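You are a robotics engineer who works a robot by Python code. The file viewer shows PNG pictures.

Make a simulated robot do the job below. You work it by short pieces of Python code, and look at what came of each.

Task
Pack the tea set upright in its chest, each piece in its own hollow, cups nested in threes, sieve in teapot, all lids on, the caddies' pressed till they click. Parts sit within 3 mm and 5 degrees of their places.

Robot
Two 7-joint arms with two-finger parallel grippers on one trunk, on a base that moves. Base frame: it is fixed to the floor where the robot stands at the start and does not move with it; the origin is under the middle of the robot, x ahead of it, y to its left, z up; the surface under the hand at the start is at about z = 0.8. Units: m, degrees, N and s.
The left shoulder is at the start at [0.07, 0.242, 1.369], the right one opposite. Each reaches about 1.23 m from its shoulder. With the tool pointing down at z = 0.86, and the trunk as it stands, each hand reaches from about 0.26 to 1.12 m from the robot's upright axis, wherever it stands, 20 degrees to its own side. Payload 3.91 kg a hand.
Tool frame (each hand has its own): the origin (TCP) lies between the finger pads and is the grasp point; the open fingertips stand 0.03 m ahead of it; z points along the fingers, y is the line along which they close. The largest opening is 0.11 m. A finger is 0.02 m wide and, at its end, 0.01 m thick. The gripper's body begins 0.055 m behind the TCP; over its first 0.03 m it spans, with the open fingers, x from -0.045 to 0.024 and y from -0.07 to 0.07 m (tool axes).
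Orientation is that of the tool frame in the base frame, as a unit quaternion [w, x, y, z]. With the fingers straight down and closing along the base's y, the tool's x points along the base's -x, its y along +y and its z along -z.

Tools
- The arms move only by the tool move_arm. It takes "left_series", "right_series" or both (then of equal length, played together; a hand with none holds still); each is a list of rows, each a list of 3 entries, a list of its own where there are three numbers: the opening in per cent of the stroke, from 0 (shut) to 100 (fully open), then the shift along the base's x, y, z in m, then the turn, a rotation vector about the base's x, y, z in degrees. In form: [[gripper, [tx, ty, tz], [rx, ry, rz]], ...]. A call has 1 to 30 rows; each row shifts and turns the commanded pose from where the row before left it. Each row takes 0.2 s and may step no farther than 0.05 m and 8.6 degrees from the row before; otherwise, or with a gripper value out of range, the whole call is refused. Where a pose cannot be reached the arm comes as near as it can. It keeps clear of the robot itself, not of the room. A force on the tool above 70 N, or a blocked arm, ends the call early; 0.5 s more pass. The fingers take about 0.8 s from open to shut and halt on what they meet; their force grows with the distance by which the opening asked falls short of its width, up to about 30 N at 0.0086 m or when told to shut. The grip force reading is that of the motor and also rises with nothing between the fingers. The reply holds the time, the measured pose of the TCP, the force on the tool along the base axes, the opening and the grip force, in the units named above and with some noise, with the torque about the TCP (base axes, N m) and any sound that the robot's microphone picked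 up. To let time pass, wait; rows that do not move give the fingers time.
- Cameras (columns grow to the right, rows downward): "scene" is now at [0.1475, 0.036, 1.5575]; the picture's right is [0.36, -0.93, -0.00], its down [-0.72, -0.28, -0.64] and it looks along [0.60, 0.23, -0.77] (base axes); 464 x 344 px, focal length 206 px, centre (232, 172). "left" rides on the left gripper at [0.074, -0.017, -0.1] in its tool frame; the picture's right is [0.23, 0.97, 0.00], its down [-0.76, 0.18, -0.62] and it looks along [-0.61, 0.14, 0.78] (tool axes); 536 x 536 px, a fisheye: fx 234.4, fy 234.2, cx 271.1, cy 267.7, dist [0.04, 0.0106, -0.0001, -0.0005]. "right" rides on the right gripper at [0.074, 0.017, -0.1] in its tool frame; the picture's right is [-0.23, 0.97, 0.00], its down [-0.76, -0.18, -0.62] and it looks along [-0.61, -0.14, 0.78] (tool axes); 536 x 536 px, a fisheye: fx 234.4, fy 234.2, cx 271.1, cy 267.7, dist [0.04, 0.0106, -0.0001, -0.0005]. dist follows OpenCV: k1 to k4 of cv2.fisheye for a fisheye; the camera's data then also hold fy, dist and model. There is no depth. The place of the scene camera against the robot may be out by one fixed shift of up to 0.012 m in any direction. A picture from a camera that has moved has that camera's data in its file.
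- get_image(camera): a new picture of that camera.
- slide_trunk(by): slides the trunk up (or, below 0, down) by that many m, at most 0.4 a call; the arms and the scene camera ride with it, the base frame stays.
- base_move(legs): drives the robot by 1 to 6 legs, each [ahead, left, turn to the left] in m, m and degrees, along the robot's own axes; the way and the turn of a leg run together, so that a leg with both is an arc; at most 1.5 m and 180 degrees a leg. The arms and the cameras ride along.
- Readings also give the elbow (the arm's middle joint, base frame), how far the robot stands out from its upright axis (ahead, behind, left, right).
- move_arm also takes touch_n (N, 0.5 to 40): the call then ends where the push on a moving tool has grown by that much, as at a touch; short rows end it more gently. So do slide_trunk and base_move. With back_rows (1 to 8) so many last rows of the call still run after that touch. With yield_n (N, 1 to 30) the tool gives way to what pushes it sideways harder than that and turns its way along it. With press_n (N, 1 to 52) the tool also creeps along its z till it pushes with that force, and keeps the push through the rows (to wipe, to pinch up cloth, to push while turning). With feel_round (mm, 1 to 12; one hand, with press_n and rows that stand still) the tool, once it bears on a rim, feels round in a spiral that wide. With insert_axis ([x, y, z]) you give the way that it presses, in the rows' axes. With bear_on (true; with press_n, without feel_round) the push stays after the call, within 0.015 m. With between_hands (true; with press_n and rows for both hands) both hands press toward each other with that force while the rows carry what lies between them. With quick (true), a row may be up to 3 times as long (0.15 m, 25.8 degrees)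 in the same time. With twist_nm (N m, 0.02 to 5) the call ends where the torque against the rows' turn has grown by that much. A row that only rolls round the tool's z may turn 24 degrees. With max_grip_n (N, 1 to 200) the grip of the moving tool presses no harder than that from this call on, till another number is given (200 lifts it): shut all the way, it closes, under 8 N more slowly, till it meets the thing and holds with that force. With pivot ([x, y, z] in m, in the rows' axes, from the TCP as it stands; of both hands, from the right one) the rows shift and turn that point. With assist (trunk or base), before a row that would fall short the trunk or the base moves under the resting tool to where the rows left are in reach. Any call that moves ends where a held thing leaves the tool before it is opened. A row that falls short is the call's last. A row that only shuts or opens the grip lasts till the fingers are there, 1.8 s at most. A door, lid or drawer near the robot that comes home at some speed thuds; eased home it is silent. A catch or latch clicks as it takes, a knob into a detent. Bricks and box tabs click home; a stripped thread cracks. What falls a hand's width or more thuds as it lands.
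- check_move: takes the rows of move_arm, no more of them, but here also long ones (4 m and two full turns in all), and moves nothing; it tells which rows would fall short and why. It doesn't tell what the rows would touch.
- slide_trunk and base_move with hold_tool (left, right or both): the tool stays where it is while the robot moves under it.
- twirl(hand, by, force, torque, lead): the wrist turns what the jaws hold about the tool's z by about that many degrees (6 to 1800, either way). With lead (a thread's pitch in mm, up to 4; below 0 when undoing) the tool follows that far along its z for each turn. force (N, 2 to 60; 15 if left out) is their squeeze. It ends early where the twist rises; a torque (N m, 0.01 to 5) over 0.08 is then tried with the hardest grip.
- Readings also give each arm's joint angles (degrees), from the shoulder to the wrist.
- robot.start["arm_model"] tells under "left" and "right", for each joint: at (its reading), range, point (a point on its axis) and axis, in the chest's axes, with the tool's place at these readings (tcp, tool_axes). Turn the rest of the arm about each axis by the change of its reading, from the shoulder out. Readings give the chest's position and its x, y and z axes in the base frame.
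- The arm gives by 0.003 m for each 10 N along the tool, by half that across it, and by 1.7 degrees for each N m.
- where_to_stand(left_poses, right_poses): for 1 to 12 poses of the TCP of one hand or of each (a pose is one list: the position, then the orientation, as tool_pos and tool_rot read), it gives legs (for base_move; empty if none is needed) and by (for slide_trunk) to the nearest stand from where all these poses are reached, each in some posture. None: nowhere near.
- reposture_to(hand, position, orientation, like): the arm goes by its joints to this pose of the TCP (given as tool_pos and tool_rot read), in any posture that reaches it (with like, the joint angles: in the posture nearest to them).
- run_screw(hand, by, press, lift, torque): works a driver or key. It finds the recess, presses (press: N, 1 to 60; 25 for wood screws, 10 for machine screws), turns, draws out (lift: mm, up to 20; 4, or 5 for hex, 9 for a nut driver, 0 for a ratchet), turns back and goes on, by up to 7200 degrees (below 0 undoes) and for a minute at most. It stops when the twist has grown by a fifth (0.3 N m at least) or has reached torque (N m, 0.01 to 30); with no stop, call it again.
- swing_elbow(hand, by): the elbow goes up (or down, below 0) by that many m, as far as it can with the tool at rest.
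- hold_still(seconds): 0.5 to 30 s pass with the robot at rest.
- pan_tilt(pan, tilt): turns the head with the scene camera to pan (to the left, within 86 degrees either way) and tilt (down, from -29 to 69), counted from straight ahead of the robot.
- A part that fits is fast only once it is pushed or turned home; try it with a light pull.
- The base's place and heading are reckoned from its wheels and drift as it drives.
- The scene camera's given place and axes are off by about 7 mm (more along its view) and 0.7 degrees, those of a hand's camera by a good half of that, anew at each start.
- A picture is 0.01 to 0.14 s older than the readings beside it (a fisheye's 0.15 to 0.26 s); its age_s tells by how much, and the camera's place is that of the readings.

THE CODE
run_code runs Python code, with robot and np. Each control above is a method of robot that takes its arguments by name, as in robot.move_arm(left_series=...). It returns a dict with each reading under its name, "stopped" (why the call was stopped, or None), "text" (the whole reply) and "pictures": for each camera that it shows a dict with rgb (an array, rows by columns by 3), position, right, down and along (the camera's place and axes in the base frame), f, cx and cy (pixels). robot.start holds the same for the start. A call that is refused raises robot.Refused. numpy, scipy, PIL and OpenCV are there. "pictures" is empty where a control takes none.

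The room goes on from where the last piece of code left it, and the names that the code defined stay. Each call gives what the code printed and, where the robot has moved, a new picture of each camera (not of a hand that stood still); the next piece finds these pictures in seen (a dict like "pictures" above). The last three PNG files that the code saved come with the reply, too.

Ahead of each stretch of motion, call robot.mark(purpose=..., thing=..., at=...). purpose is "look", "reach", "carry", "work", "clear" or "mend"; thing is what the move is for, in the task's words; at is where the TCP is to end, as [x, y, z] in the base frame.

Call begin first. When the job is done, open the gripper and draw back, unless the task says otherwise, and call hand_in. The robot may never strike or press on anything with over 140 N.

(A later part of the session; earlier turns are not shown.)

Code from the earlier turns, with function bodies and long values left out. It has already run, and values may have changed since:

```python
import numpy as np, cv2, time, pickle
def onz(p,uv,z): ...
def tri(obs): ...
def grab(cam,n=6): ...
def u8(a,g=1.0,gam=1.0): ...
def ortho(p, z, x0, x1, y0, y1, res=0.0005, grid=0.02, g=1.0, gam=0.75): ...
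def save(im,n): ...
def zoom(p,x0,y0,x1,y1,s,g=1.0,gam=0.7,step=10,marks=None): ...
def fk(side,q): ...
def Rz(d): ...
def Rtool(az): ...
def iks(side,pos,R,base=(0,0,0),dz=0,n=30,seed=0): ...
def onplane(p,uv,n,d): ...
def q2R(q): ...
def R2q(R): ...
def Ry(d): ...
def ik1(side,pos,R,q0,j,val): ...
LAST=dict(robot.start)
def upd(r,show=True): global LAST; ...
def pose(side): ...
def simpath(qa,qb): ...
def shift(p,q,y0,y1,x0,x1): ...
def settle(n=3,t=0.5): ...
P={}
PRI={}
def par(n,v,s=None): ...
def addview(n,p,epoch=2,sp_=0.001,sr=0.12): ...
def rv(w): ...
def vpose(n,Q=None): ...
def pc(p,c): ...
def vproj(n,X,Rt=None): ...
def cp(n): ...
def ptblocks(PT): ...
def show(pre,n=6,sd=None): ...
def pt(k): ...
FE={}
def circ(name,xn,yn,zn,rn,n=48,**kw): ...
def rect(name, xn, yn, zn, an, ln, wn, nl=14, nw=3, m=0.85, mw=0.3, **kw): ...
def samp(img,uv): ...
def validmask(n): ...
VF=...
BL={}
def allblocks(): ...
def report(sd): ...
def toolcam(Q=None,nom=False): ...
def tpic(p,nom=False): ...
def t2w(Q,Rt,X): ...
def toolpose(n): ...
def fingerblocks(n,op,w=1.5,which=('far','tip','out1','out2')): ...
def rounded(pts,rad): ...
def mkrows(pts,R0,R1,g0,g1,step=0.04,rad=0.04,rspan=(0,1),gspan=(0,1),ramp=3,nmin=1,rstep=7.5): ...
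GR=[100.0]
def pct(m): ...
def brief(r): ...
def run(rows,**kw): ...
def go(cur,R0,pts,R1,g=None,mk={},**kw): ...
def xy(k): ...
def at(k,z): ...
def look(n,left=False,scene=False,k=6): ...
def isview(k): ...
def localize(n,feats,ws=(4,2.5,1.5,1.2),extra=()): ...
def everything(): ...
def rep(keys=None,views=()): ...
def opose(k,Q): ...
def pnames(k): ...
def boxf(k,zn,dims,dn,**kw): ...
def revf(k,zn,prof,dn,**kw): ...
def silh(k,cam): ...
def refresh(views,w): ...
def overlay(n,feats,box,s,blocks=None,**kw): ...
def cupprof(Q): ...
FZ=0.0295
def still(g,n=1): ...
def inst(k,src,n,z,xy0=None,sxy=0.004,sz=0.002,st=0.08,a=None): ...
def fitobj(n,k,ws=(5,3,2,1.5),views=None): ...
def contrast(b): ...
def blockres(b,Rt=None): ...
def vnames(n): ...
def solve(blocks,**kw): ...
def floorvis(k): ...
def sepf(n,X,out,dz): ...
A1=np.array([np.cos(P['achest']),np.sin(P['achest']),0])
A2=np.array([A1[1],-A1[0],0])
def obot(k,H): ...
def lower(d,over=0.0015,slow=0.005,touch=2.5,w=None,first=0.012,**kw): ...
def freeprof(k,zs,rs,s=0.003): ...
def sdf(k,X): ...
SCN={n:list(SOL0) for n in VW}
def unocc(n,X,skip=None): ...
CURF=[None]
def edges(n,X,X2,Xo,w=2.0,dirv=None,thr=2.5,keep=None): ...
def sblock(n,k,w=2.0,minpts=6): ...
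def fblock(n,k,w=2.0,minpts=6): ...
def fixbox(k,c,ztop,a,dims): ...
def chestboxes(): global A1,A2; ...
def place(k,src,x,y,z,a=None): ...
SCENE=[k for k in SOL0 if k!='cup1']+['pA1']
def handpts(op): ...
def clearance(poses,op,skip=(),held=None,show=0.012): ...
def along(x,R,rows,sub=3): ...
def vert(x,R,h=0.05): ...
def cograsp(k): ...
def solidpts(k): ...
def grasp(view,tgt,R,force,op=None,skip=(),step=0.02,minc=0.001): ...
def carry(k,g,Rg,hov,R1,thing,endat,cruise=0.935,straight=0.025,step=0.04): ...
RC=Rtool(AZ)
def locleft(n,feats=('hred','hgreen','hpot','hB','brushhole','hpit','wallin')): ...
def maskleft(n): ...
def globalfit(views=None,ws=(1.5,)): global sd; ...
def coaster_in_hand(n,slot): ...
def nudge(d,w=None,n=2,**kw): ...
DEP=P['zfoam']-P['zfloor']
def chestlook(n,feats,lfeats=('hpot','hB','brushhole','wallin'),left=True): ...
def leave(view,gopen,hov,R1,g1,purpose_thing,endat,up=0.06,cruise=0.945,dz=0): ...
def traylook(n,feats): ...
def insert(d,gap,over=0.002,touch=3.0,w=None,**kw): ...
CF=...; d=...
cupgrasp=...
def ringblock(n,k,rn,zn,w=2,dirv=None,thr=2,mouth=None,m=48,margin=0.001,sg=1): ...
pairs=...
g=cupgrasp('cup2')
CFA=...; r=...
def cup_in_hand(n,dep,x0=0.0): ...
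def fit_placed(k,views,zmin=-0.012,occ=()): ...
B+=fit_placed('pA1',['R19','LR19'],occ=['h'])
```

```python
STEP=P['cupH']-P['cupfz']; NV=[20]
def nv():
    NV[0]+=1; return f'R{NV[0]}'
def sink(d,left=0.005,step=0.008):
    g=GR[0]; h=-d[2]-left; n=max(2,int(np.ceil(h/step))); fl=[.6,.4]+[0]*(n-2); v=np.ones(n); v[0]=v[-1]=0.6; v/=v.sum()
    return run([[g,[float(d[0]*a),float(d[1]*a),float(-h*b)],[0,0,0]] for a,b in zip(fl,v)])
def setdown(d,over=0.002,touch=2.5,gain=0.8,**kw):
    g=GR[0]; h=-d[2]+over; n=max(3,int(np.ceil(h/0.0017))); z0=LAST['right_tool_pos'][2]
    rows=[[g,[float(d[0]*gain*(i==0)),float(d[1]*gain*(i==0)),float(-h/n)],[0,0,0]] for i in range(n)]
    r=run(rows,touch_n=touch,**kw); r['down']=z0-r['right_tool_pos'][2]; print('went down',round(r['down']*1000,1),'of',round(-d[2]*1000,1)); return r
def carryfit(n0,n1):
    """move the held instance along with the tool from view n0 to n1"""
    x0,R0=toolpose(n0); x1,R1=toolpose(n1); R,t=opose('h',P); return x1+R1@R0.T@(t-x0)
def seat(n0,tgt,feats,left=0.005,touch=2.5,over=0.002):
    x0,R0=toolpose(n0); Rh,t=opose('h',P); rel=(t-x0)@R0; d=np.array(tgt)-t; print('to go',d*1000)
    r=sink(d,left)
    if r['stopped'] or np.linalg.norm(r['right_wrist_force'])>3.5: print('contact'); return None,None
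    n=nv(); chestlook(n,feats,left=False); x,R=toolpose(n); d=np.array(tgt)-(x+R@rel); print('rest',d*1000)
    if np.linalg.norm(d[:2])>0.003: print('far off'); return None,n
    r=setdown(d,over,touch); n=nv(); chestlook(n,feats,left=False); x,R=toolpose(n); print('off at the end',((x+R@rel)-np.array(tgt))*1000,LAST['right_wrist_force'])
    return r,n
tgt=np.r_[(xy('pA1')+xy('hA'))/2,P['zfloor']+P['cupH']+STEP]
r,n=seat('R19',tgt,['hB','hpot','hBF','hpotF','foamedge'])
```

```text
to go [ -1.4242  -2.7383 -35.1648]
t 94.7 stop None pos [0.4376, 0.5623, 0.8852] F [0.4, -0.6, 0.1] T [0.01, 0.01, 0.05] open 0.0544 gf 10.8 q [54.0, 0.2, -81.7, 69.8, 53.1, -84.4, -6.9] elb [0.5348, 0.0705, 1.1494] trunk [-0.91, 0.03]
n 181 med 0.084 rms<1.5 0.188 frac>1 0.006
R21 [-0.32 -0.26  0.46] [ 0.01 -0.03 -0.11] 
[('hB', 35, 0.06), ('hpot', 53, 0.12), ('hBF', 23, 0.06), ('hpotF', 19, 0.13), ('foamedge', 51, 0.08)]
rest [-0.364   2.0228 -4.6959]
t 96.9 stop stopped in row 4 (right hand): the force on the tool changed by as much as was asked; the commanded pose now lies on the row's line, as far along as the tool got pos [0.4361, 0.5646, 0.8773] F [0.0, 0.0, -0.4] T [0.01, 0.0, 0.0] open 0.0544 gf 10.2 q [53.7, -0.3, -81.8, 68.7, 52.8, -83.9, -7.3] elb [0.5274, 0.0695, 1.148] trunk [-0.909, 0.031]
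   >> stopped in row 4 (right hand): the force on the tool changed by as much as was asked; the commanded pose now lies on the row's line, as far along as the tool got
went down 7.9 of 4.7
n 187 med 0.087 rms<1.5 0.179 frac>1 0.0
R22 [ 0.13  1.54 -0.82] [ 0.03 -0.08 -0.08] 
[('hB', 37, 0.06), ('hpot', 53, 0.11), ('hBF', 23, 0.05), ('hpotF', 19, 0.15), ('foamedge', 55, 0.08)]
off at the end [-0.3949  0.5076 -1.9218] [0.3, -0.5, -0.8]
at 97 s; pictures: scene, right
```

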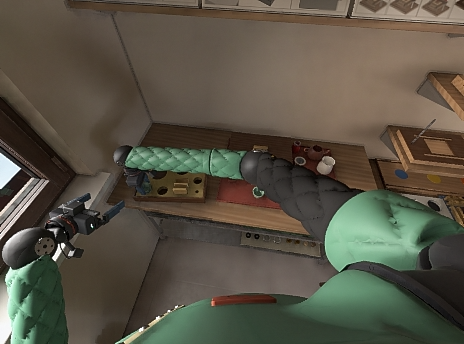

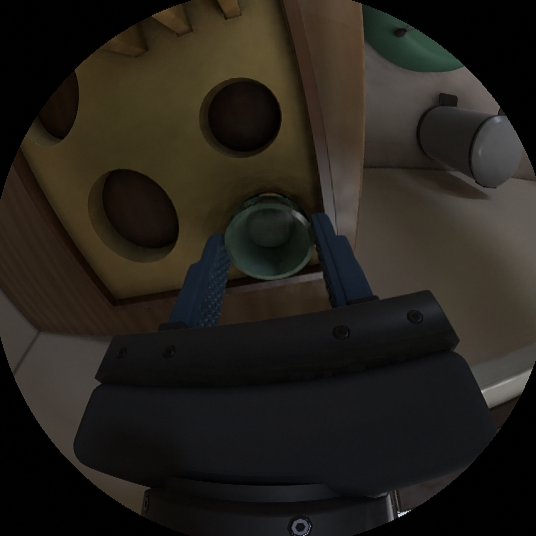

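```python
def fetch_cup(nprev,k,feats,dest,hovz,endz,dep=0.006,gopen=0.062,prev='cup',cruise=0.95,cfe=None):
    g=cupgrasp(k,dep); c=clearance(vert(g,RC),0.066)
    if c<0.003: print('tight grasp'); return None
    r=leave(nprev,gopen,g+[0,0,0.04],RC,0.066,(prev,'cup'),g,cruise=cruise)
    if not r or r['stopped']: return None
    n=nv(); traylook(n,feats)
    save(overlay(n,feats,(100,0,400,280),3.5,BL[n],gam=0.6),'a.png')
    bb=[b for b in BL[n] if b['f']==k]
    if not bb or len(bb[0]['uv'])<30 or np.median(np.abs(blockres(bb[0])))>0.4: print('cup not as mapped'); return None
    r=grasp(n,g,RC,12)
    if not(r and 0.05<r['right_opening']<0.06): return None
    r=carry(k,g,RC,at(dest,hovz),RC,'cup',at(dest,endz),cruise=cruise)
    if not r or r['stopped']: return None
    n=nv(); chestlook(n,cfe or CFA,('hpit','brushhole','wallin','hpot')); return n
place('pA2','cup1',tgt[0],tgt[1],tgt[2]-0.001); SCENE.append('pA2')
n=fetch_cup('R22','cup3',['cup3','cup4','cup5'],'hA',0.925,0.889,cruise=0.955)
if n:
    B=cup_in_hand(n,0.006); PRI['pA2.rx']=(0,0.01); PRI['pA2.ry']=(0,0.01)
    B+=fit_placed('pA2',[n,'L'+n],zmin=-0.005,occ=['h']); print(at('hA',0))
    save(overlay(n,['h','pA2'],(200,160,340,290),8,B,gam=0.5),'b.png')
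    save(overlay('L'+n,['h','pA2','pA1'],(270,65,350,145),12,B,gam=0.6),'c.png')
```

```text
clearance mm {'cup3': 5.1}
clearance mm {'pA1': 7.1, 'pA2': 2.8}
clearance mm {}
t 98.9 stop None pos [0.4364, 0.5644, 0.8774] F [0.5, 0.0, 1.1] T [0.01, 0.0, 0.01] open 0.0622 gf 0.1 q [53.8, -0.4, -81.7, 68.6, 53.0, -84.1, -7.4] elb [0.5269, 0.0736, 1.1512] trunk [-0.909, 0.031]
   >> right_mean force: [-0.06, 0.16, -0.02]
t 103.4 stop None pos [0.637, 0.0803, 0.9059] F [-0.2, 0.4, 0.8] T [-0.01, -0.01, 0.01] open 0.066 gf 0.1 q [45.4, 54.3, -77.6, 112.9, 56.9, -77.5, -16.8] elb [0.6528, -0.4044, 1.2256] trunk [-0.909, 0.031]
n 142 med 0.122 rms<1.5 0.154 frac>1 0.0
R23 [ 0.47  0.36 -0.26] [-0.03  0.02  0.08] 
[('cup3', 58, 0.12), ('cup4', 58, 0.11), ('cup5', 26, 0.15)]
tool [0.6358 0.0801 0.9068]
clearance mm {'cup3': 5.0}
t 104.9 stop None pos [0.6368, 0.0809, 0.8666] F [1.1, -0.1, 0.3] T [-0.03, 0.01, -0.01] open 0.066 gf 0.1 q [43.5, 52.6, -78.6, 109.6, 54.2, -75.2, -17.2] elb [0.6464, -0.3974, 1.2094] trunk [-0.909, 0.031]
t 106.0 stop None pos [0.6368, 0.081, 0.867] F [0.7, -0.4, -0.1] T [0.0, -0.01, 0.02] open 0.0546 gf 10.7 q [43.4, 52.7, -78.5, 109.8, 53.9, -75.0, -17.2] elb [0.6442, -0.3956, 1.2073] trunk [-0.909, 0.031]
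   >> right_mean force: [-0.18, 0.21, 0.15]
clearance mm {'pA2*': 8.3}
t 111.0 stop None pos [0.435, 0.5658, 0.9241] F [0.2, 0.2, -0.8] T [0.0, 0.0, -0.01] open 0.0546 gf 10.9 q [55.2, 0.4, -79.8, 72.6, 53.3, -87.8, -6.5] elb [0.5454, 0.0727, 1.1582] trunk [-0.909, 0.031]
n 209 med 0.088 rms<1.5 0.159 frac>1 0.0
R24 [ 0.78 -0.17 -0.36] [ 0.03 -0.08 -0.11] 
[('hB', 27, 0.09), ('hpot', 52, 0.11), ('hpit', 25, 0.08), ('hBF', 16, 0.09), ('hpotF', 18, 0.05), ('foamedge', 71, 0.08)]
n 120 med 0.106 rms<1.5 0.255 frac>1 0.017
LR24 [-0.19  0.7   0.31] [ 0.07 -0.03  0.07] 
[('hpit', 32, 0.09), ('brushhole', 19, 0.13), ('wallin', 43, 0.11), ('hpot', 26, 0.1)]
n 194 med 0.144 rms<1.5 0.335 frac>1 0.015
cup top [0.4367 0.5664 0.9017] tilt [ 0.3098 -0.9778] in tool [ 0.5175 -0.0516 22.6247] [('h', 58, 0.11), ('hring', 28, 0.16), ('hring', 27, 0.09), ('h', 81, 0.25)]
pA2 [0.4355 0.5672 0.8555] tilt [ 0.4929 -0.1852] [('pA2ring', 11, 0.21), ('pA2', 42, 0.11), ('pA2', 24, 0.2)]
[0.4361 0.5667 0.    ]
at 111 s; pictures: scene, right, a.png, b.png, c.png
```

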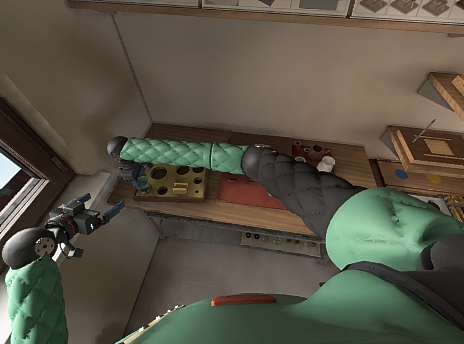

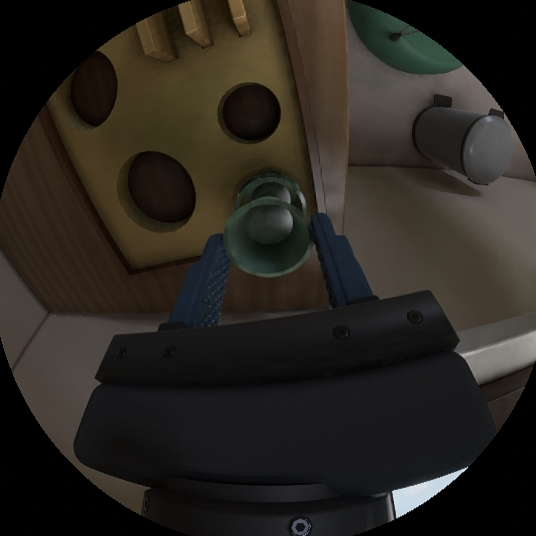

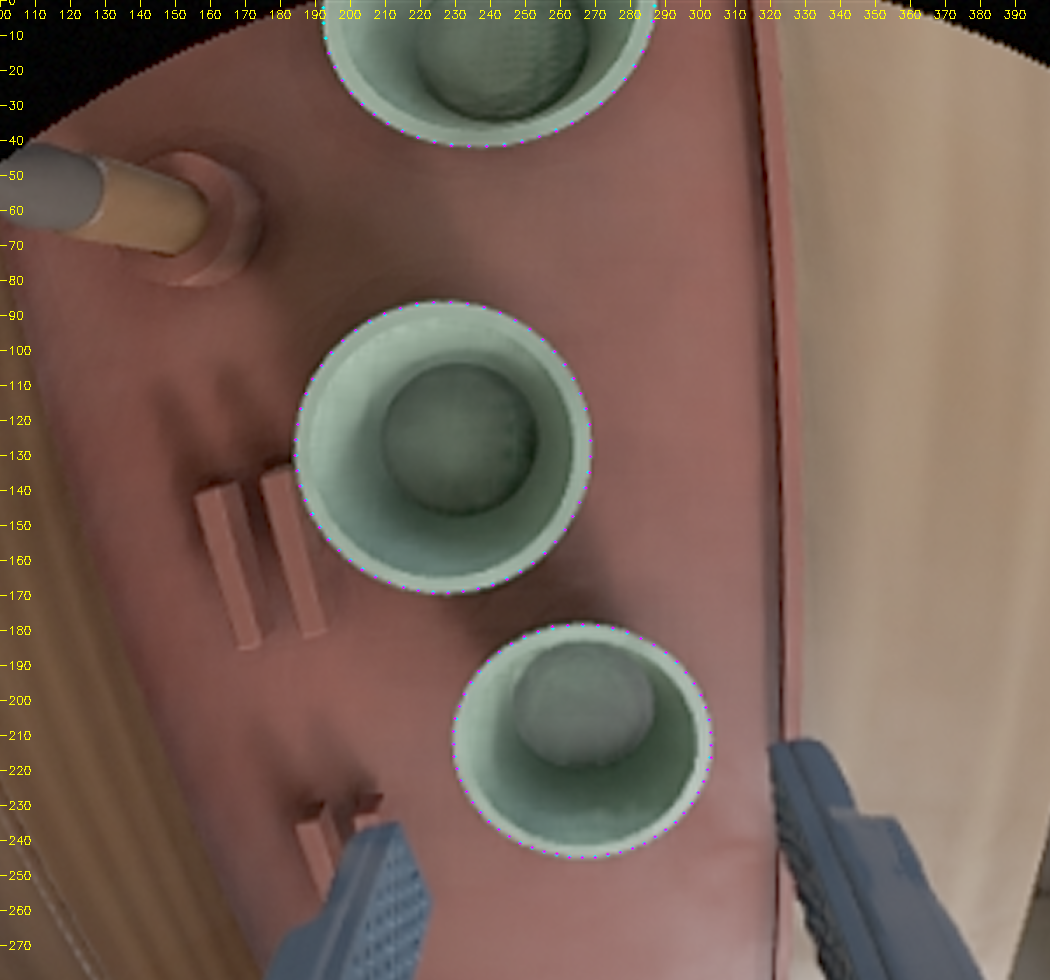

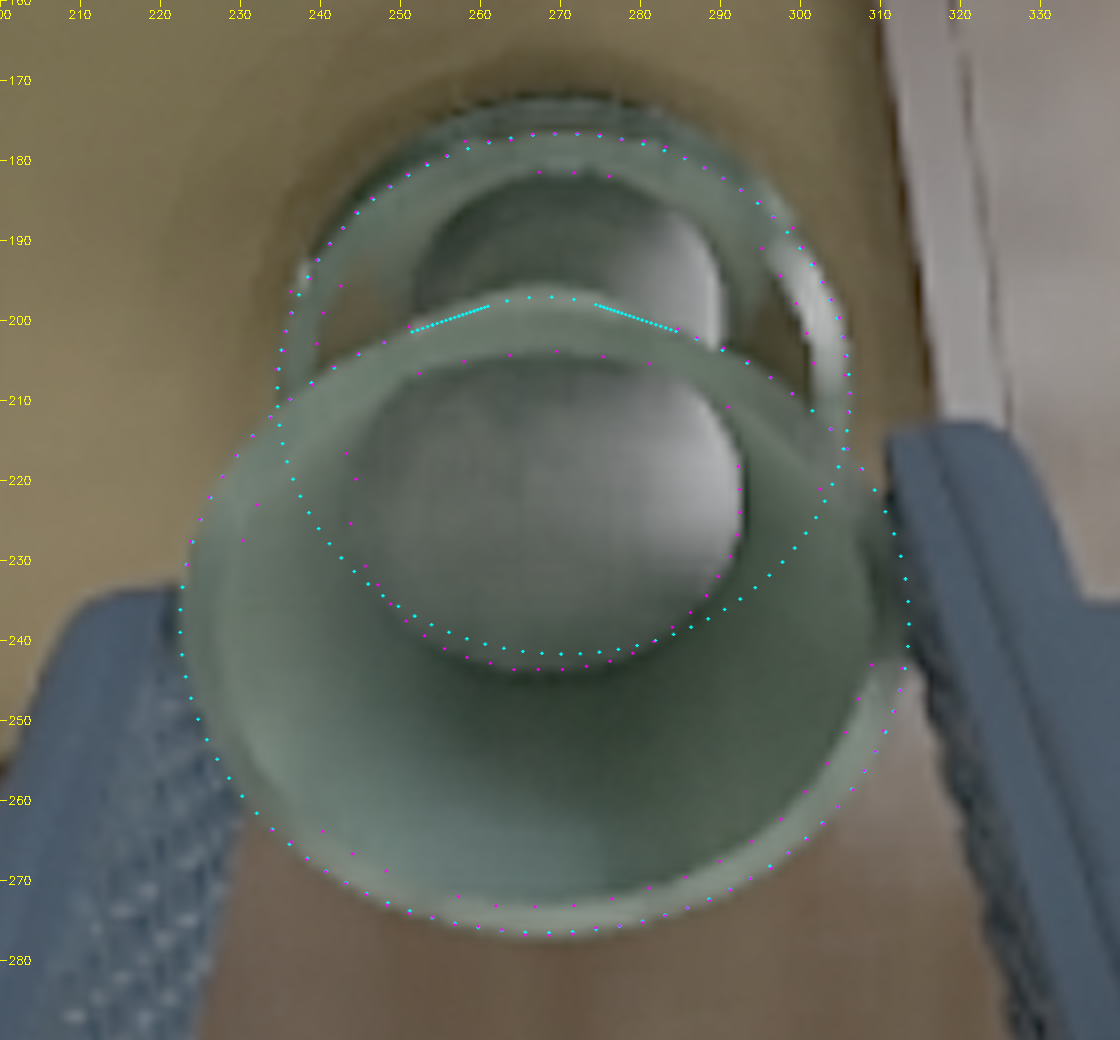

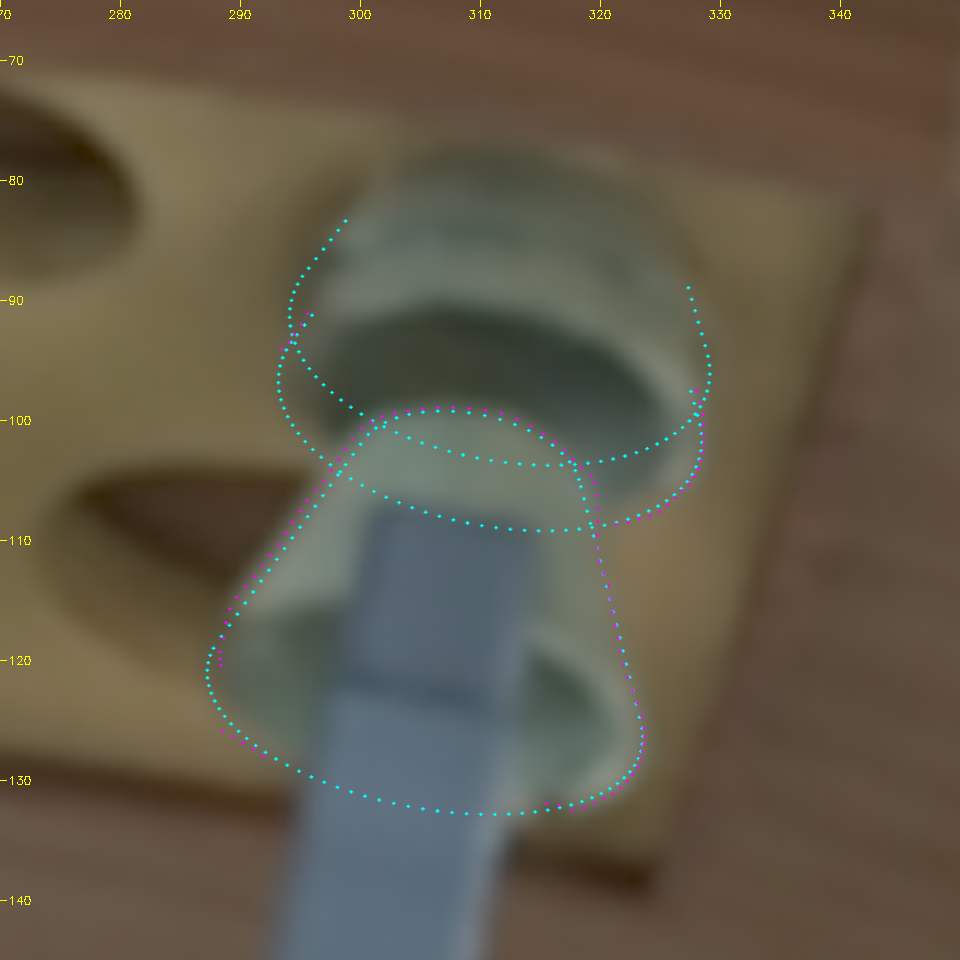

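```python
STEP=0.0113
tgt=np.r_[(xy('pA2')+xy('hA'))/2,P['pA2.z']+STEP]
r,n=seat(n,tgt,['hB','hpot','hBF','hpotF','foamedge'])
if r and r['down']>0.002:
    place('pA3','cup1',*tgt); SCENE.append('pA3')
    CFB=['hpit','hpot','hpitF','hpotF','hred','hB','foamedge']
    n=fetch_cup(n,'cup4',['cup4','cup5','cup6'],'hB',0.908,0.869,dep=0.005,cruise=0.965,cfe=CFB)
    if n:
        B=cup_in_hand(n,0.005)
        save(overlay(n,['h','pA3','hB','pc1','pc2','pc3'],(130,40,370,310),4,B,gam=0.5),'b.png')
        save(overlay('L'+n,['h','pA3','pA2','pA1'],(230,65,350,145),10,B,gam=0.6),'c.png')
```

```text
to go [ -0.8723   0.5167 -34.9318]
t 112.6 stop None pos [0.4373, 0.5682, 0.894] F [-0.1, -0.2, -1.1] T [-0.03, 0.0, -0.02] open 0.0546 gf 9.9 q [54.3, -0.3, -81.0, 69.6, 52.8, -85.2, -7.7] elb [0.5316, 0.0726, 1.154] trunk [-0.909, 0.031]
n 189 med 0.108 rms<1.5 0.229 frac>1 0.016
R25 [-0.74  1.21 -1.12] [ 0.04 -0.01 -0.06] 
[('hB', 35, 0.17), ('hpot', 52, 0.09), ('hBF', 22, 0.08), ('hpotF', 19, 0.11), ('foamedge', 61, 0.09)]
rest [-1.8922 -1.0294 -5.322 ]
t 114.8 stop stopped in row 5 (right hand): the force on the tool changed by as much as was asked; the commanded pose now lies on the row's line, as far along as the tool got pos [0.4338, 0.5652, 0.8904] F [0.8, 0.0, 0.2] T [0.0, 0.01, 0.0] open 0.0545 gf 10.7 q [53.9, -0.3, -81.1, 69.7, 52.5, -85.0, -7.5] elb [0.5318, 0.0746, 1.1499] trunk [-0.909, 0.031]
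   >> stopped in row 5 (right hand): the force on the tool changed by as much as was asked; the commanded pose now lies on the row's line, as far along as the tool got
went down 3.6 of 5.3
n 180 med 0.082 rms<1.5 0.185 frac>1 0.011
R26 [ 0.23 -0.2  -0.07] [ 0.05 -0.02 -0.12] 
[('hB', 34, 0.08), ('hpot', 53, 0.08), ('hBF', 22, 0.07), ('hpotF', 19, 0.11), ('foamedge', 52, 0.08)]
off at the end [-0.9646 -0.6876  0.4488] [-0.4, 0.6, -1.1]
clearance mm {'cup4': 5.1}
clearance mm {'pA2': 7.2, 'pA3': 2.0}
clearance mm {}
t 116.6 stop None pos [0.4342, 0.567, 0.8884] F [-0.2, -0.1, 0.0] T [0.02, -0.01, 0.01] open 0.0619 gf 0.0 q [53.8, -0.3, -81.0, 69.6, 52.6, -84.8, -7.6] elb [0.5309, 0.0745, 1.149] trunk [-0.909, 0.031]
   >> right_mean force: [-0.03, 0.2, -0.03]
t 121.5 stop None pos [0.6735, 0.0221, 0.9083] F [-0.1, -1.2, -0.2] T [-0.02, -0.02, 0.0] open 0.0658 gf 0.1 q [43.1, 60.0, -75.1, 112.7, 58.5, -74.9, -21.9] elb [0.6406, -0.4555, 1.2504] trunk [-0.909, 0.031]
n 142 med 0.152 rms<1.5 0.241 frac>1 0.0
R27 [ 0.47 -1.06  0.14] [-0.06 -0.15 -0.01] 
[('cup4', 58, 0.13), ('cup5', 58, 0.15), ('cup6', 26, 0.21)]
tool [0.6722 0.0225 0.9089]
clearance mm {'cup4': 5.0}
t 123.3 stop None pos [0.6739, 0.023, 0.8682] F [-0.2, 0.3, 0.0] T [-0.01, 0.04, -0.02] open 0.0658 gf 0.1 q [41.0, 58.3, -75.8, 109.1, 56.5, -72.2, -22.9] elb [0.6379, -0.445, 1.2357] trunk [-0.909, 0.031]
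t 124.4 stop None pos [0.6739, 0.0234, 0.8681] F [-0.3, 0.9, -0.1] T [-0.03, -0.01, -0.02] open 0.0543 gf 10.1 q [41.0, 58.4, -75.8, 109.1, 56.4, -71.9, -23.3] elb [0.6358, -0.4464, 1.2335] trunk [-0.909, 0.031]
   >> right_mean force: [0.16, 0.01, -0.04]
clearance mm {}
t 129.3 stop None pos [0.4662, 0.4981, 0.9074] F [1.0, 0.2, -1.0] T [0.0, 0.02, 0.04] open 0.0543 gf 9.7 q [53.1, 8.3, -79.9, 80.7, 53.2, -87.3, -6.4] elb [0.5766, 0.0061, 1.1449] trunk [-0.909, 0.031]
n 218 med 0.097 rms<1.5 0.22 frac>1 0.009
R28 [ 1.52 -0.36 -1.02] [-0.02 -0.02 -0.1 ] 
[('hpit', 48, 0.08), ('hpot', 30, 0.12), ('hpitF', 18, 0.11), ('hpotF', 10, 0.12), ('hred', 26, 0.09), ('hB', 27, 0.15), ('foamedge', 59, 0.08)]
n 114 med 0.094 rms<1.5 0.246 frac>1 0.0
LR28 [-0.14  0.68  0.34] [ 0.07 -0.03  0.06] 
[('hpit', 16, 0.11), ('brushhole', 19, 0.12), ('wallin', 45, 0.09), ('hpot', 34, 0.09)]
n 171 med 0.147 rms<1.5 0.264 frac>1 0.012
cup top [0.4668 0.4995 0.8836] tilt [-0.0788  0.1865] in tool [-0.9768 -0.1155 23.6385] [('h', 58, 0.1), ('hring', 31, 0.11), ('hring', 26, 0.1), ('h', 56, 0.22)]
at 130 s; pictures: scene, right, a.png, b.png, c.png
```

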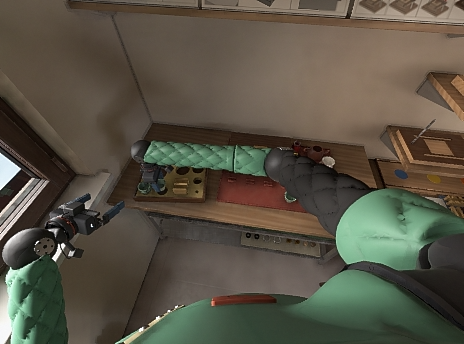

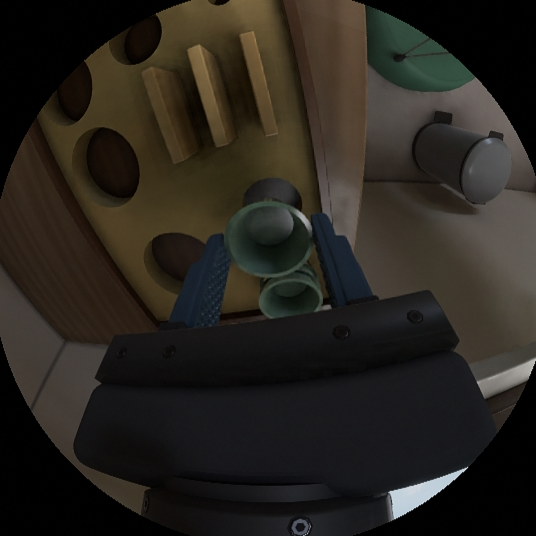

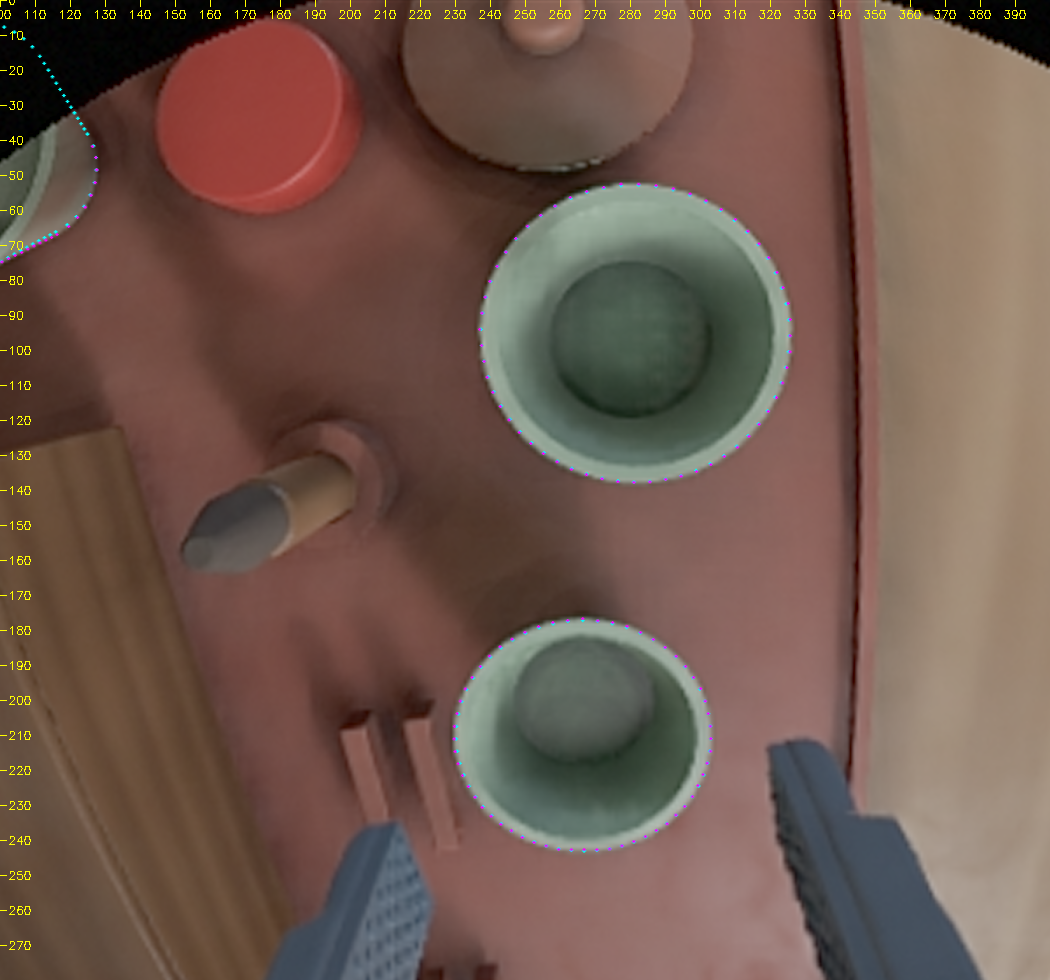

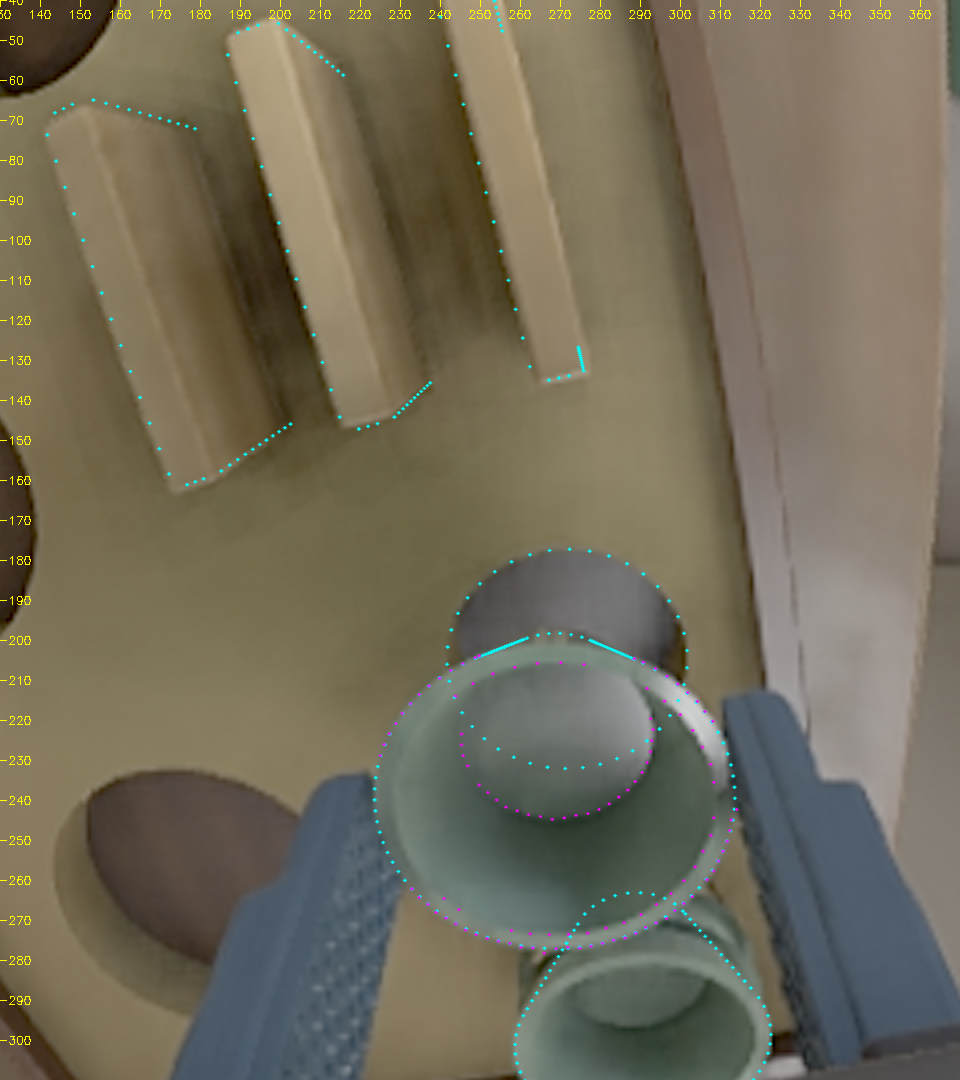

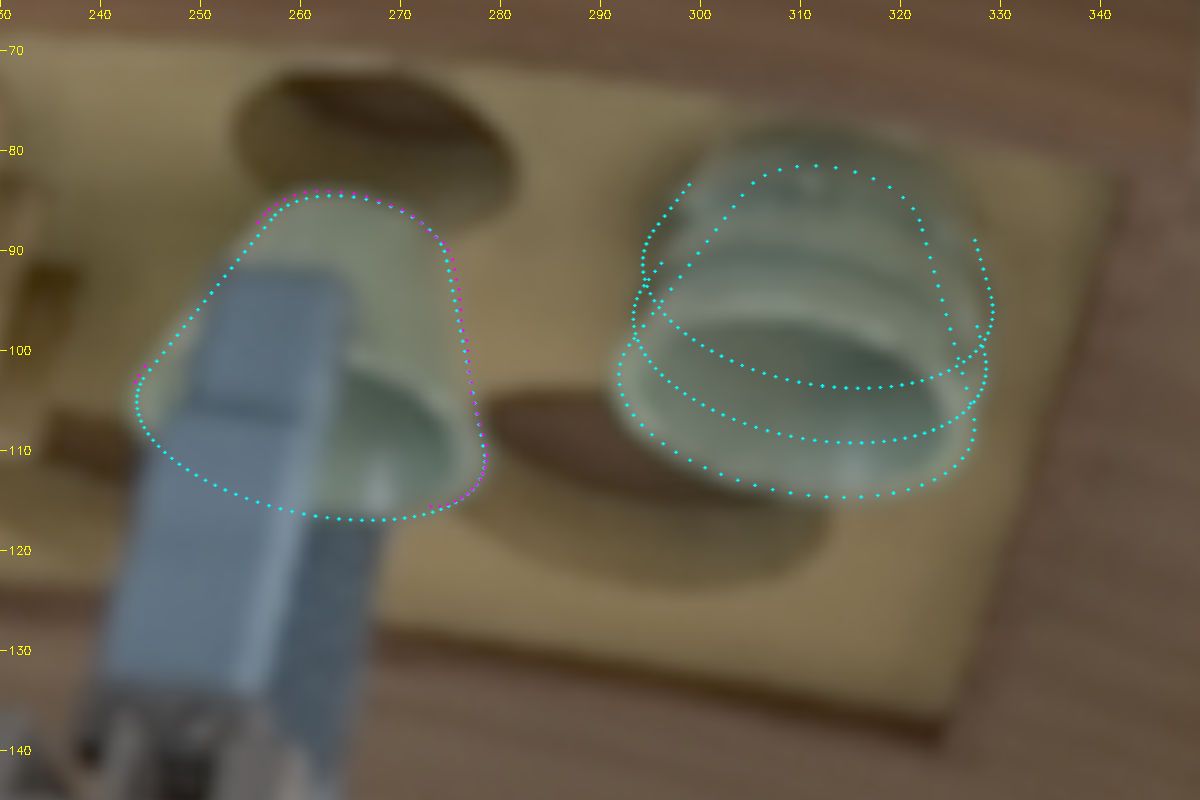

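```python
CFB2=['hpit','hpot','hpitF','hpotF','hred','foamedge']
tgt=at('hB',P['zfloor']+P['cupH']+0.0012)
r,n=seat(n,tgt,CFB2,over=0.0)
print(toolpose(n)[0][2]-FZ,P['zwall'])
```

```text
to go [ -2.1675  -1.1578 -37.685 ]
t 131.3 stop None pos [0.4642, 0.497, 0.8731] F [-0.3, -0.6, -1.4] T [-0.02, -0.01, -0.02] open 0.0543 gf 10.5 q [51.5, 7.6, -80.7, 78.2, 51.9, -85.0, -7.3] elb [0.5662, 0.0061, 1.1305] trunk [-0.909, 0.031]
n 145 med 0.124 rms<1.5 0.204 frac>1 0.021
R29 [ 1.51  0.27 -0.72] [ 0.   -0.04 -0.05] 
[('hpit', 49, 0.13), ('hpot', 28, 0.13), ('hpitF', 18, 0.18), ('hpotF', 10, 0.1), ('hred', 6, 0.06), ('foamedge', 34, 0.08)]
rest [ 0.6558 -0.1451 -4.465 ]
t 132.6 stop None pos [0.4647, 0.4967, 0.8703] F [-0.1, -0.2, -1.2] T [-0.01, 0.03, 0.04] open 0.0543 gf 10.6 q [51.3, 7.6, -80.8, 77.9, 51.7, -84.7, -7.5] elb [0.5626, 0.0069, 1.1327] trunk [-0.909, 0.031]
went down 2.8 of 4.5
n 136 med 0.096 rms<1.5 0.192 frac>1 0.0
R30 [ 0.56 -0.6  -0.19] [ 0.06 -0.06 -0.05] 
[('hpit', 48, 0.1), ('hpot', 27, 0.1), ('hpitF', 18, 0.17), ('hpotF', 10, 0.13), ('foamedge', 33, 0.05)]
off at the end [-0.7552 -0.5941  0.5204] [0.0, -0.4, 0.8]
0.8405883824010605 0.838146308986308
at 133 s; pictures: scene, right
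```

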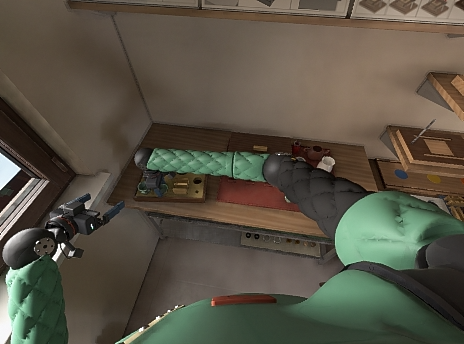

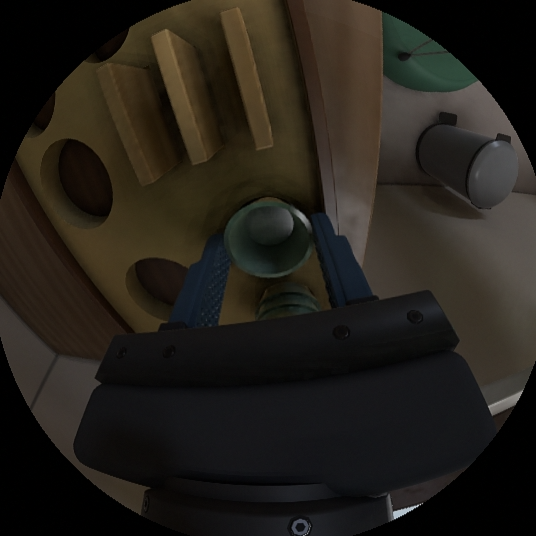

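```python
place('pB1','cup1',P['hB.x']-0.0005,P['hB.y']-0.0004,P['zfloor']+P['cupH']); SCENE.append('pB1')
n=fetch_cup(n,'cup5',['cup5','cup6','redlid','potlid'],'hB',0.915,0.878,cruise=0.965,cfe=CFB2)
if n:
    B=cup_in_hand(n,0.006); PRI['pB1.rx']=(0,0.01); PRI['pB1.ry']=(0,0.01)
    B+=fit_placed('pB1',[n,'L'+n],zmin=-0.012,occ=['h']); print(at('hB',0))
    save(overlay(n,['h','pB1'],(200,160,340,290),8,B,gam=0.5),'b.png')
    save(overlay('L'+n,['h','pB1','pA3'],(230,65,350,145),10,B,gam=0.6),'c.png')
```

```text
clearance mm {'cup5': 5.1}
clearance mm {'pB1': 2.6, 'wl0': 4.5}
clearance mm {}
t 134.2 stop None pos [0.4644, 0.4969, 0.8703] F [0.1, 0.1, -0.3] T [-0.02, 0.0, 0.02] open 0.0617 gf 0.1 q [51.4, 7.5, -80.8, 77.7, 51.9, -84.9, -7.5] elb [0.5613, 0.0075, 1.1297] trunk [-0.909, 0.031]
   >> right_mean force: [0.29, -0.19, 0.59]
t 139.1 stop None pos [0.6768, -0.0607, 0.9072] F [-0.6, 0.0, 0.0] T [0.04, 0.02, -0.01] open 0.0658 gf 0.1 q [39.9, 68.7, -75.1, 116.0, 58.9, -69.2, -25.4] elb [0.618, -0.5234, 1.293] trunk [-0.909, 0.031]
n 241 med 0.175 rms<1.5 0.405 frac>1 0.071
R31 [-0.16 -1.13 -0.98] [-0.   -0.01 -0.04] 
[('cup5', 58, 0.11), ('cup6', 71, 0.14), ('redlid', 42, 0.4), ('potlid', 70, 0.23)]
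tool [ 0.6767 -0.0625  0.9076]
clearance mm {'cup5': 5.0}
t 140.9 stop None pos [0.6794, -0.0618, 0.8656] F [0.7, -0.2, -0.6] T [0.04, -0.02, 0.0] open 0.0658 gf 0.1 q [37.9, 66.5, -75.9, 112.2, 56.8, -66.7, -25.9] elb [0.614, -0.5108, 1.2761] trunk [-0.909, 0.031]
t 142.0 stop None pos [0.6789, -0.0615, 0.8658] F [-0.8, -0.2, 0.2] T [-0.06, -0.02, -0.01] open 0.0545 gf 10.6 q [38.8, 66.4, -77.1, 112.2, 57.0, -66.8, -25.7] elb [0.6199, -0.5116, 1.2755] trunk [-0.909, 0.031]
   >> right_mean force: [-0.21, -0.04, 0.1]
clearance mm {'pB1*': 9.7}
t 147.3 stop None pos [0.4656, 0.4991, 0.9145] F [0.0, -0.7, -1.2] T [0.0, 0.0, -0.02] open 0.0545 gf 9.9 q [53.0, 8.0, -79.2, 81.1, 53.0, -88.4, -6.1] elb [0.5741, 0.0078, 1.1442] trunk [-0.909, 0.031]
n 198 med 0.094 rms<1.5 0.229 frac>1 0.01
R32 [ 0.26 -1.21 -0.59] [-0.   -0.03 -0.  ] 
[('hpit', 48, 0.08), ('hpot', 31, 0.13), ('hpitF', 18, 0.14), ('hpotF', 10, 0.06), ('hred', 28, 0.07), ('foamedge', 63, 0.09)]
n 105 med 0.107 rms<1.5 0.181 frac>1 0.0
LR32 [-0.22  0.7   0.2 ] [ 0.08 -0.04  0.06] 
[('hpit', 18, 0.18), ('brushhole', 19, 0.13), ('wallin', 39, 0.08), ('hpot', 29, 0.06)]
n 176 med 0.119 rms<1.5 0.265 frac>1 0.0
cup top [0.4651 0.5003 0.8922] tilt [ 0.1317 -0.04  ] in tool [-0.289  -0.1289 22.4681] [('h', 56, 0.09), ('hring', 33, 0.1), ('hring', 28, 0.13), ('h', 59, 0.16)]
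pB1 [0.4642 0.4973 0.8438] tilt [ 0.1071 -0.1757] [('pB1ring', 15, 0.19), ('pB1', 46, 0.1), ('pB1', 45, 0.1)]
[0.4647 0.4983 0.    ]
at 148 s; pictures: scene, right, a.png, b.png, c.png
```

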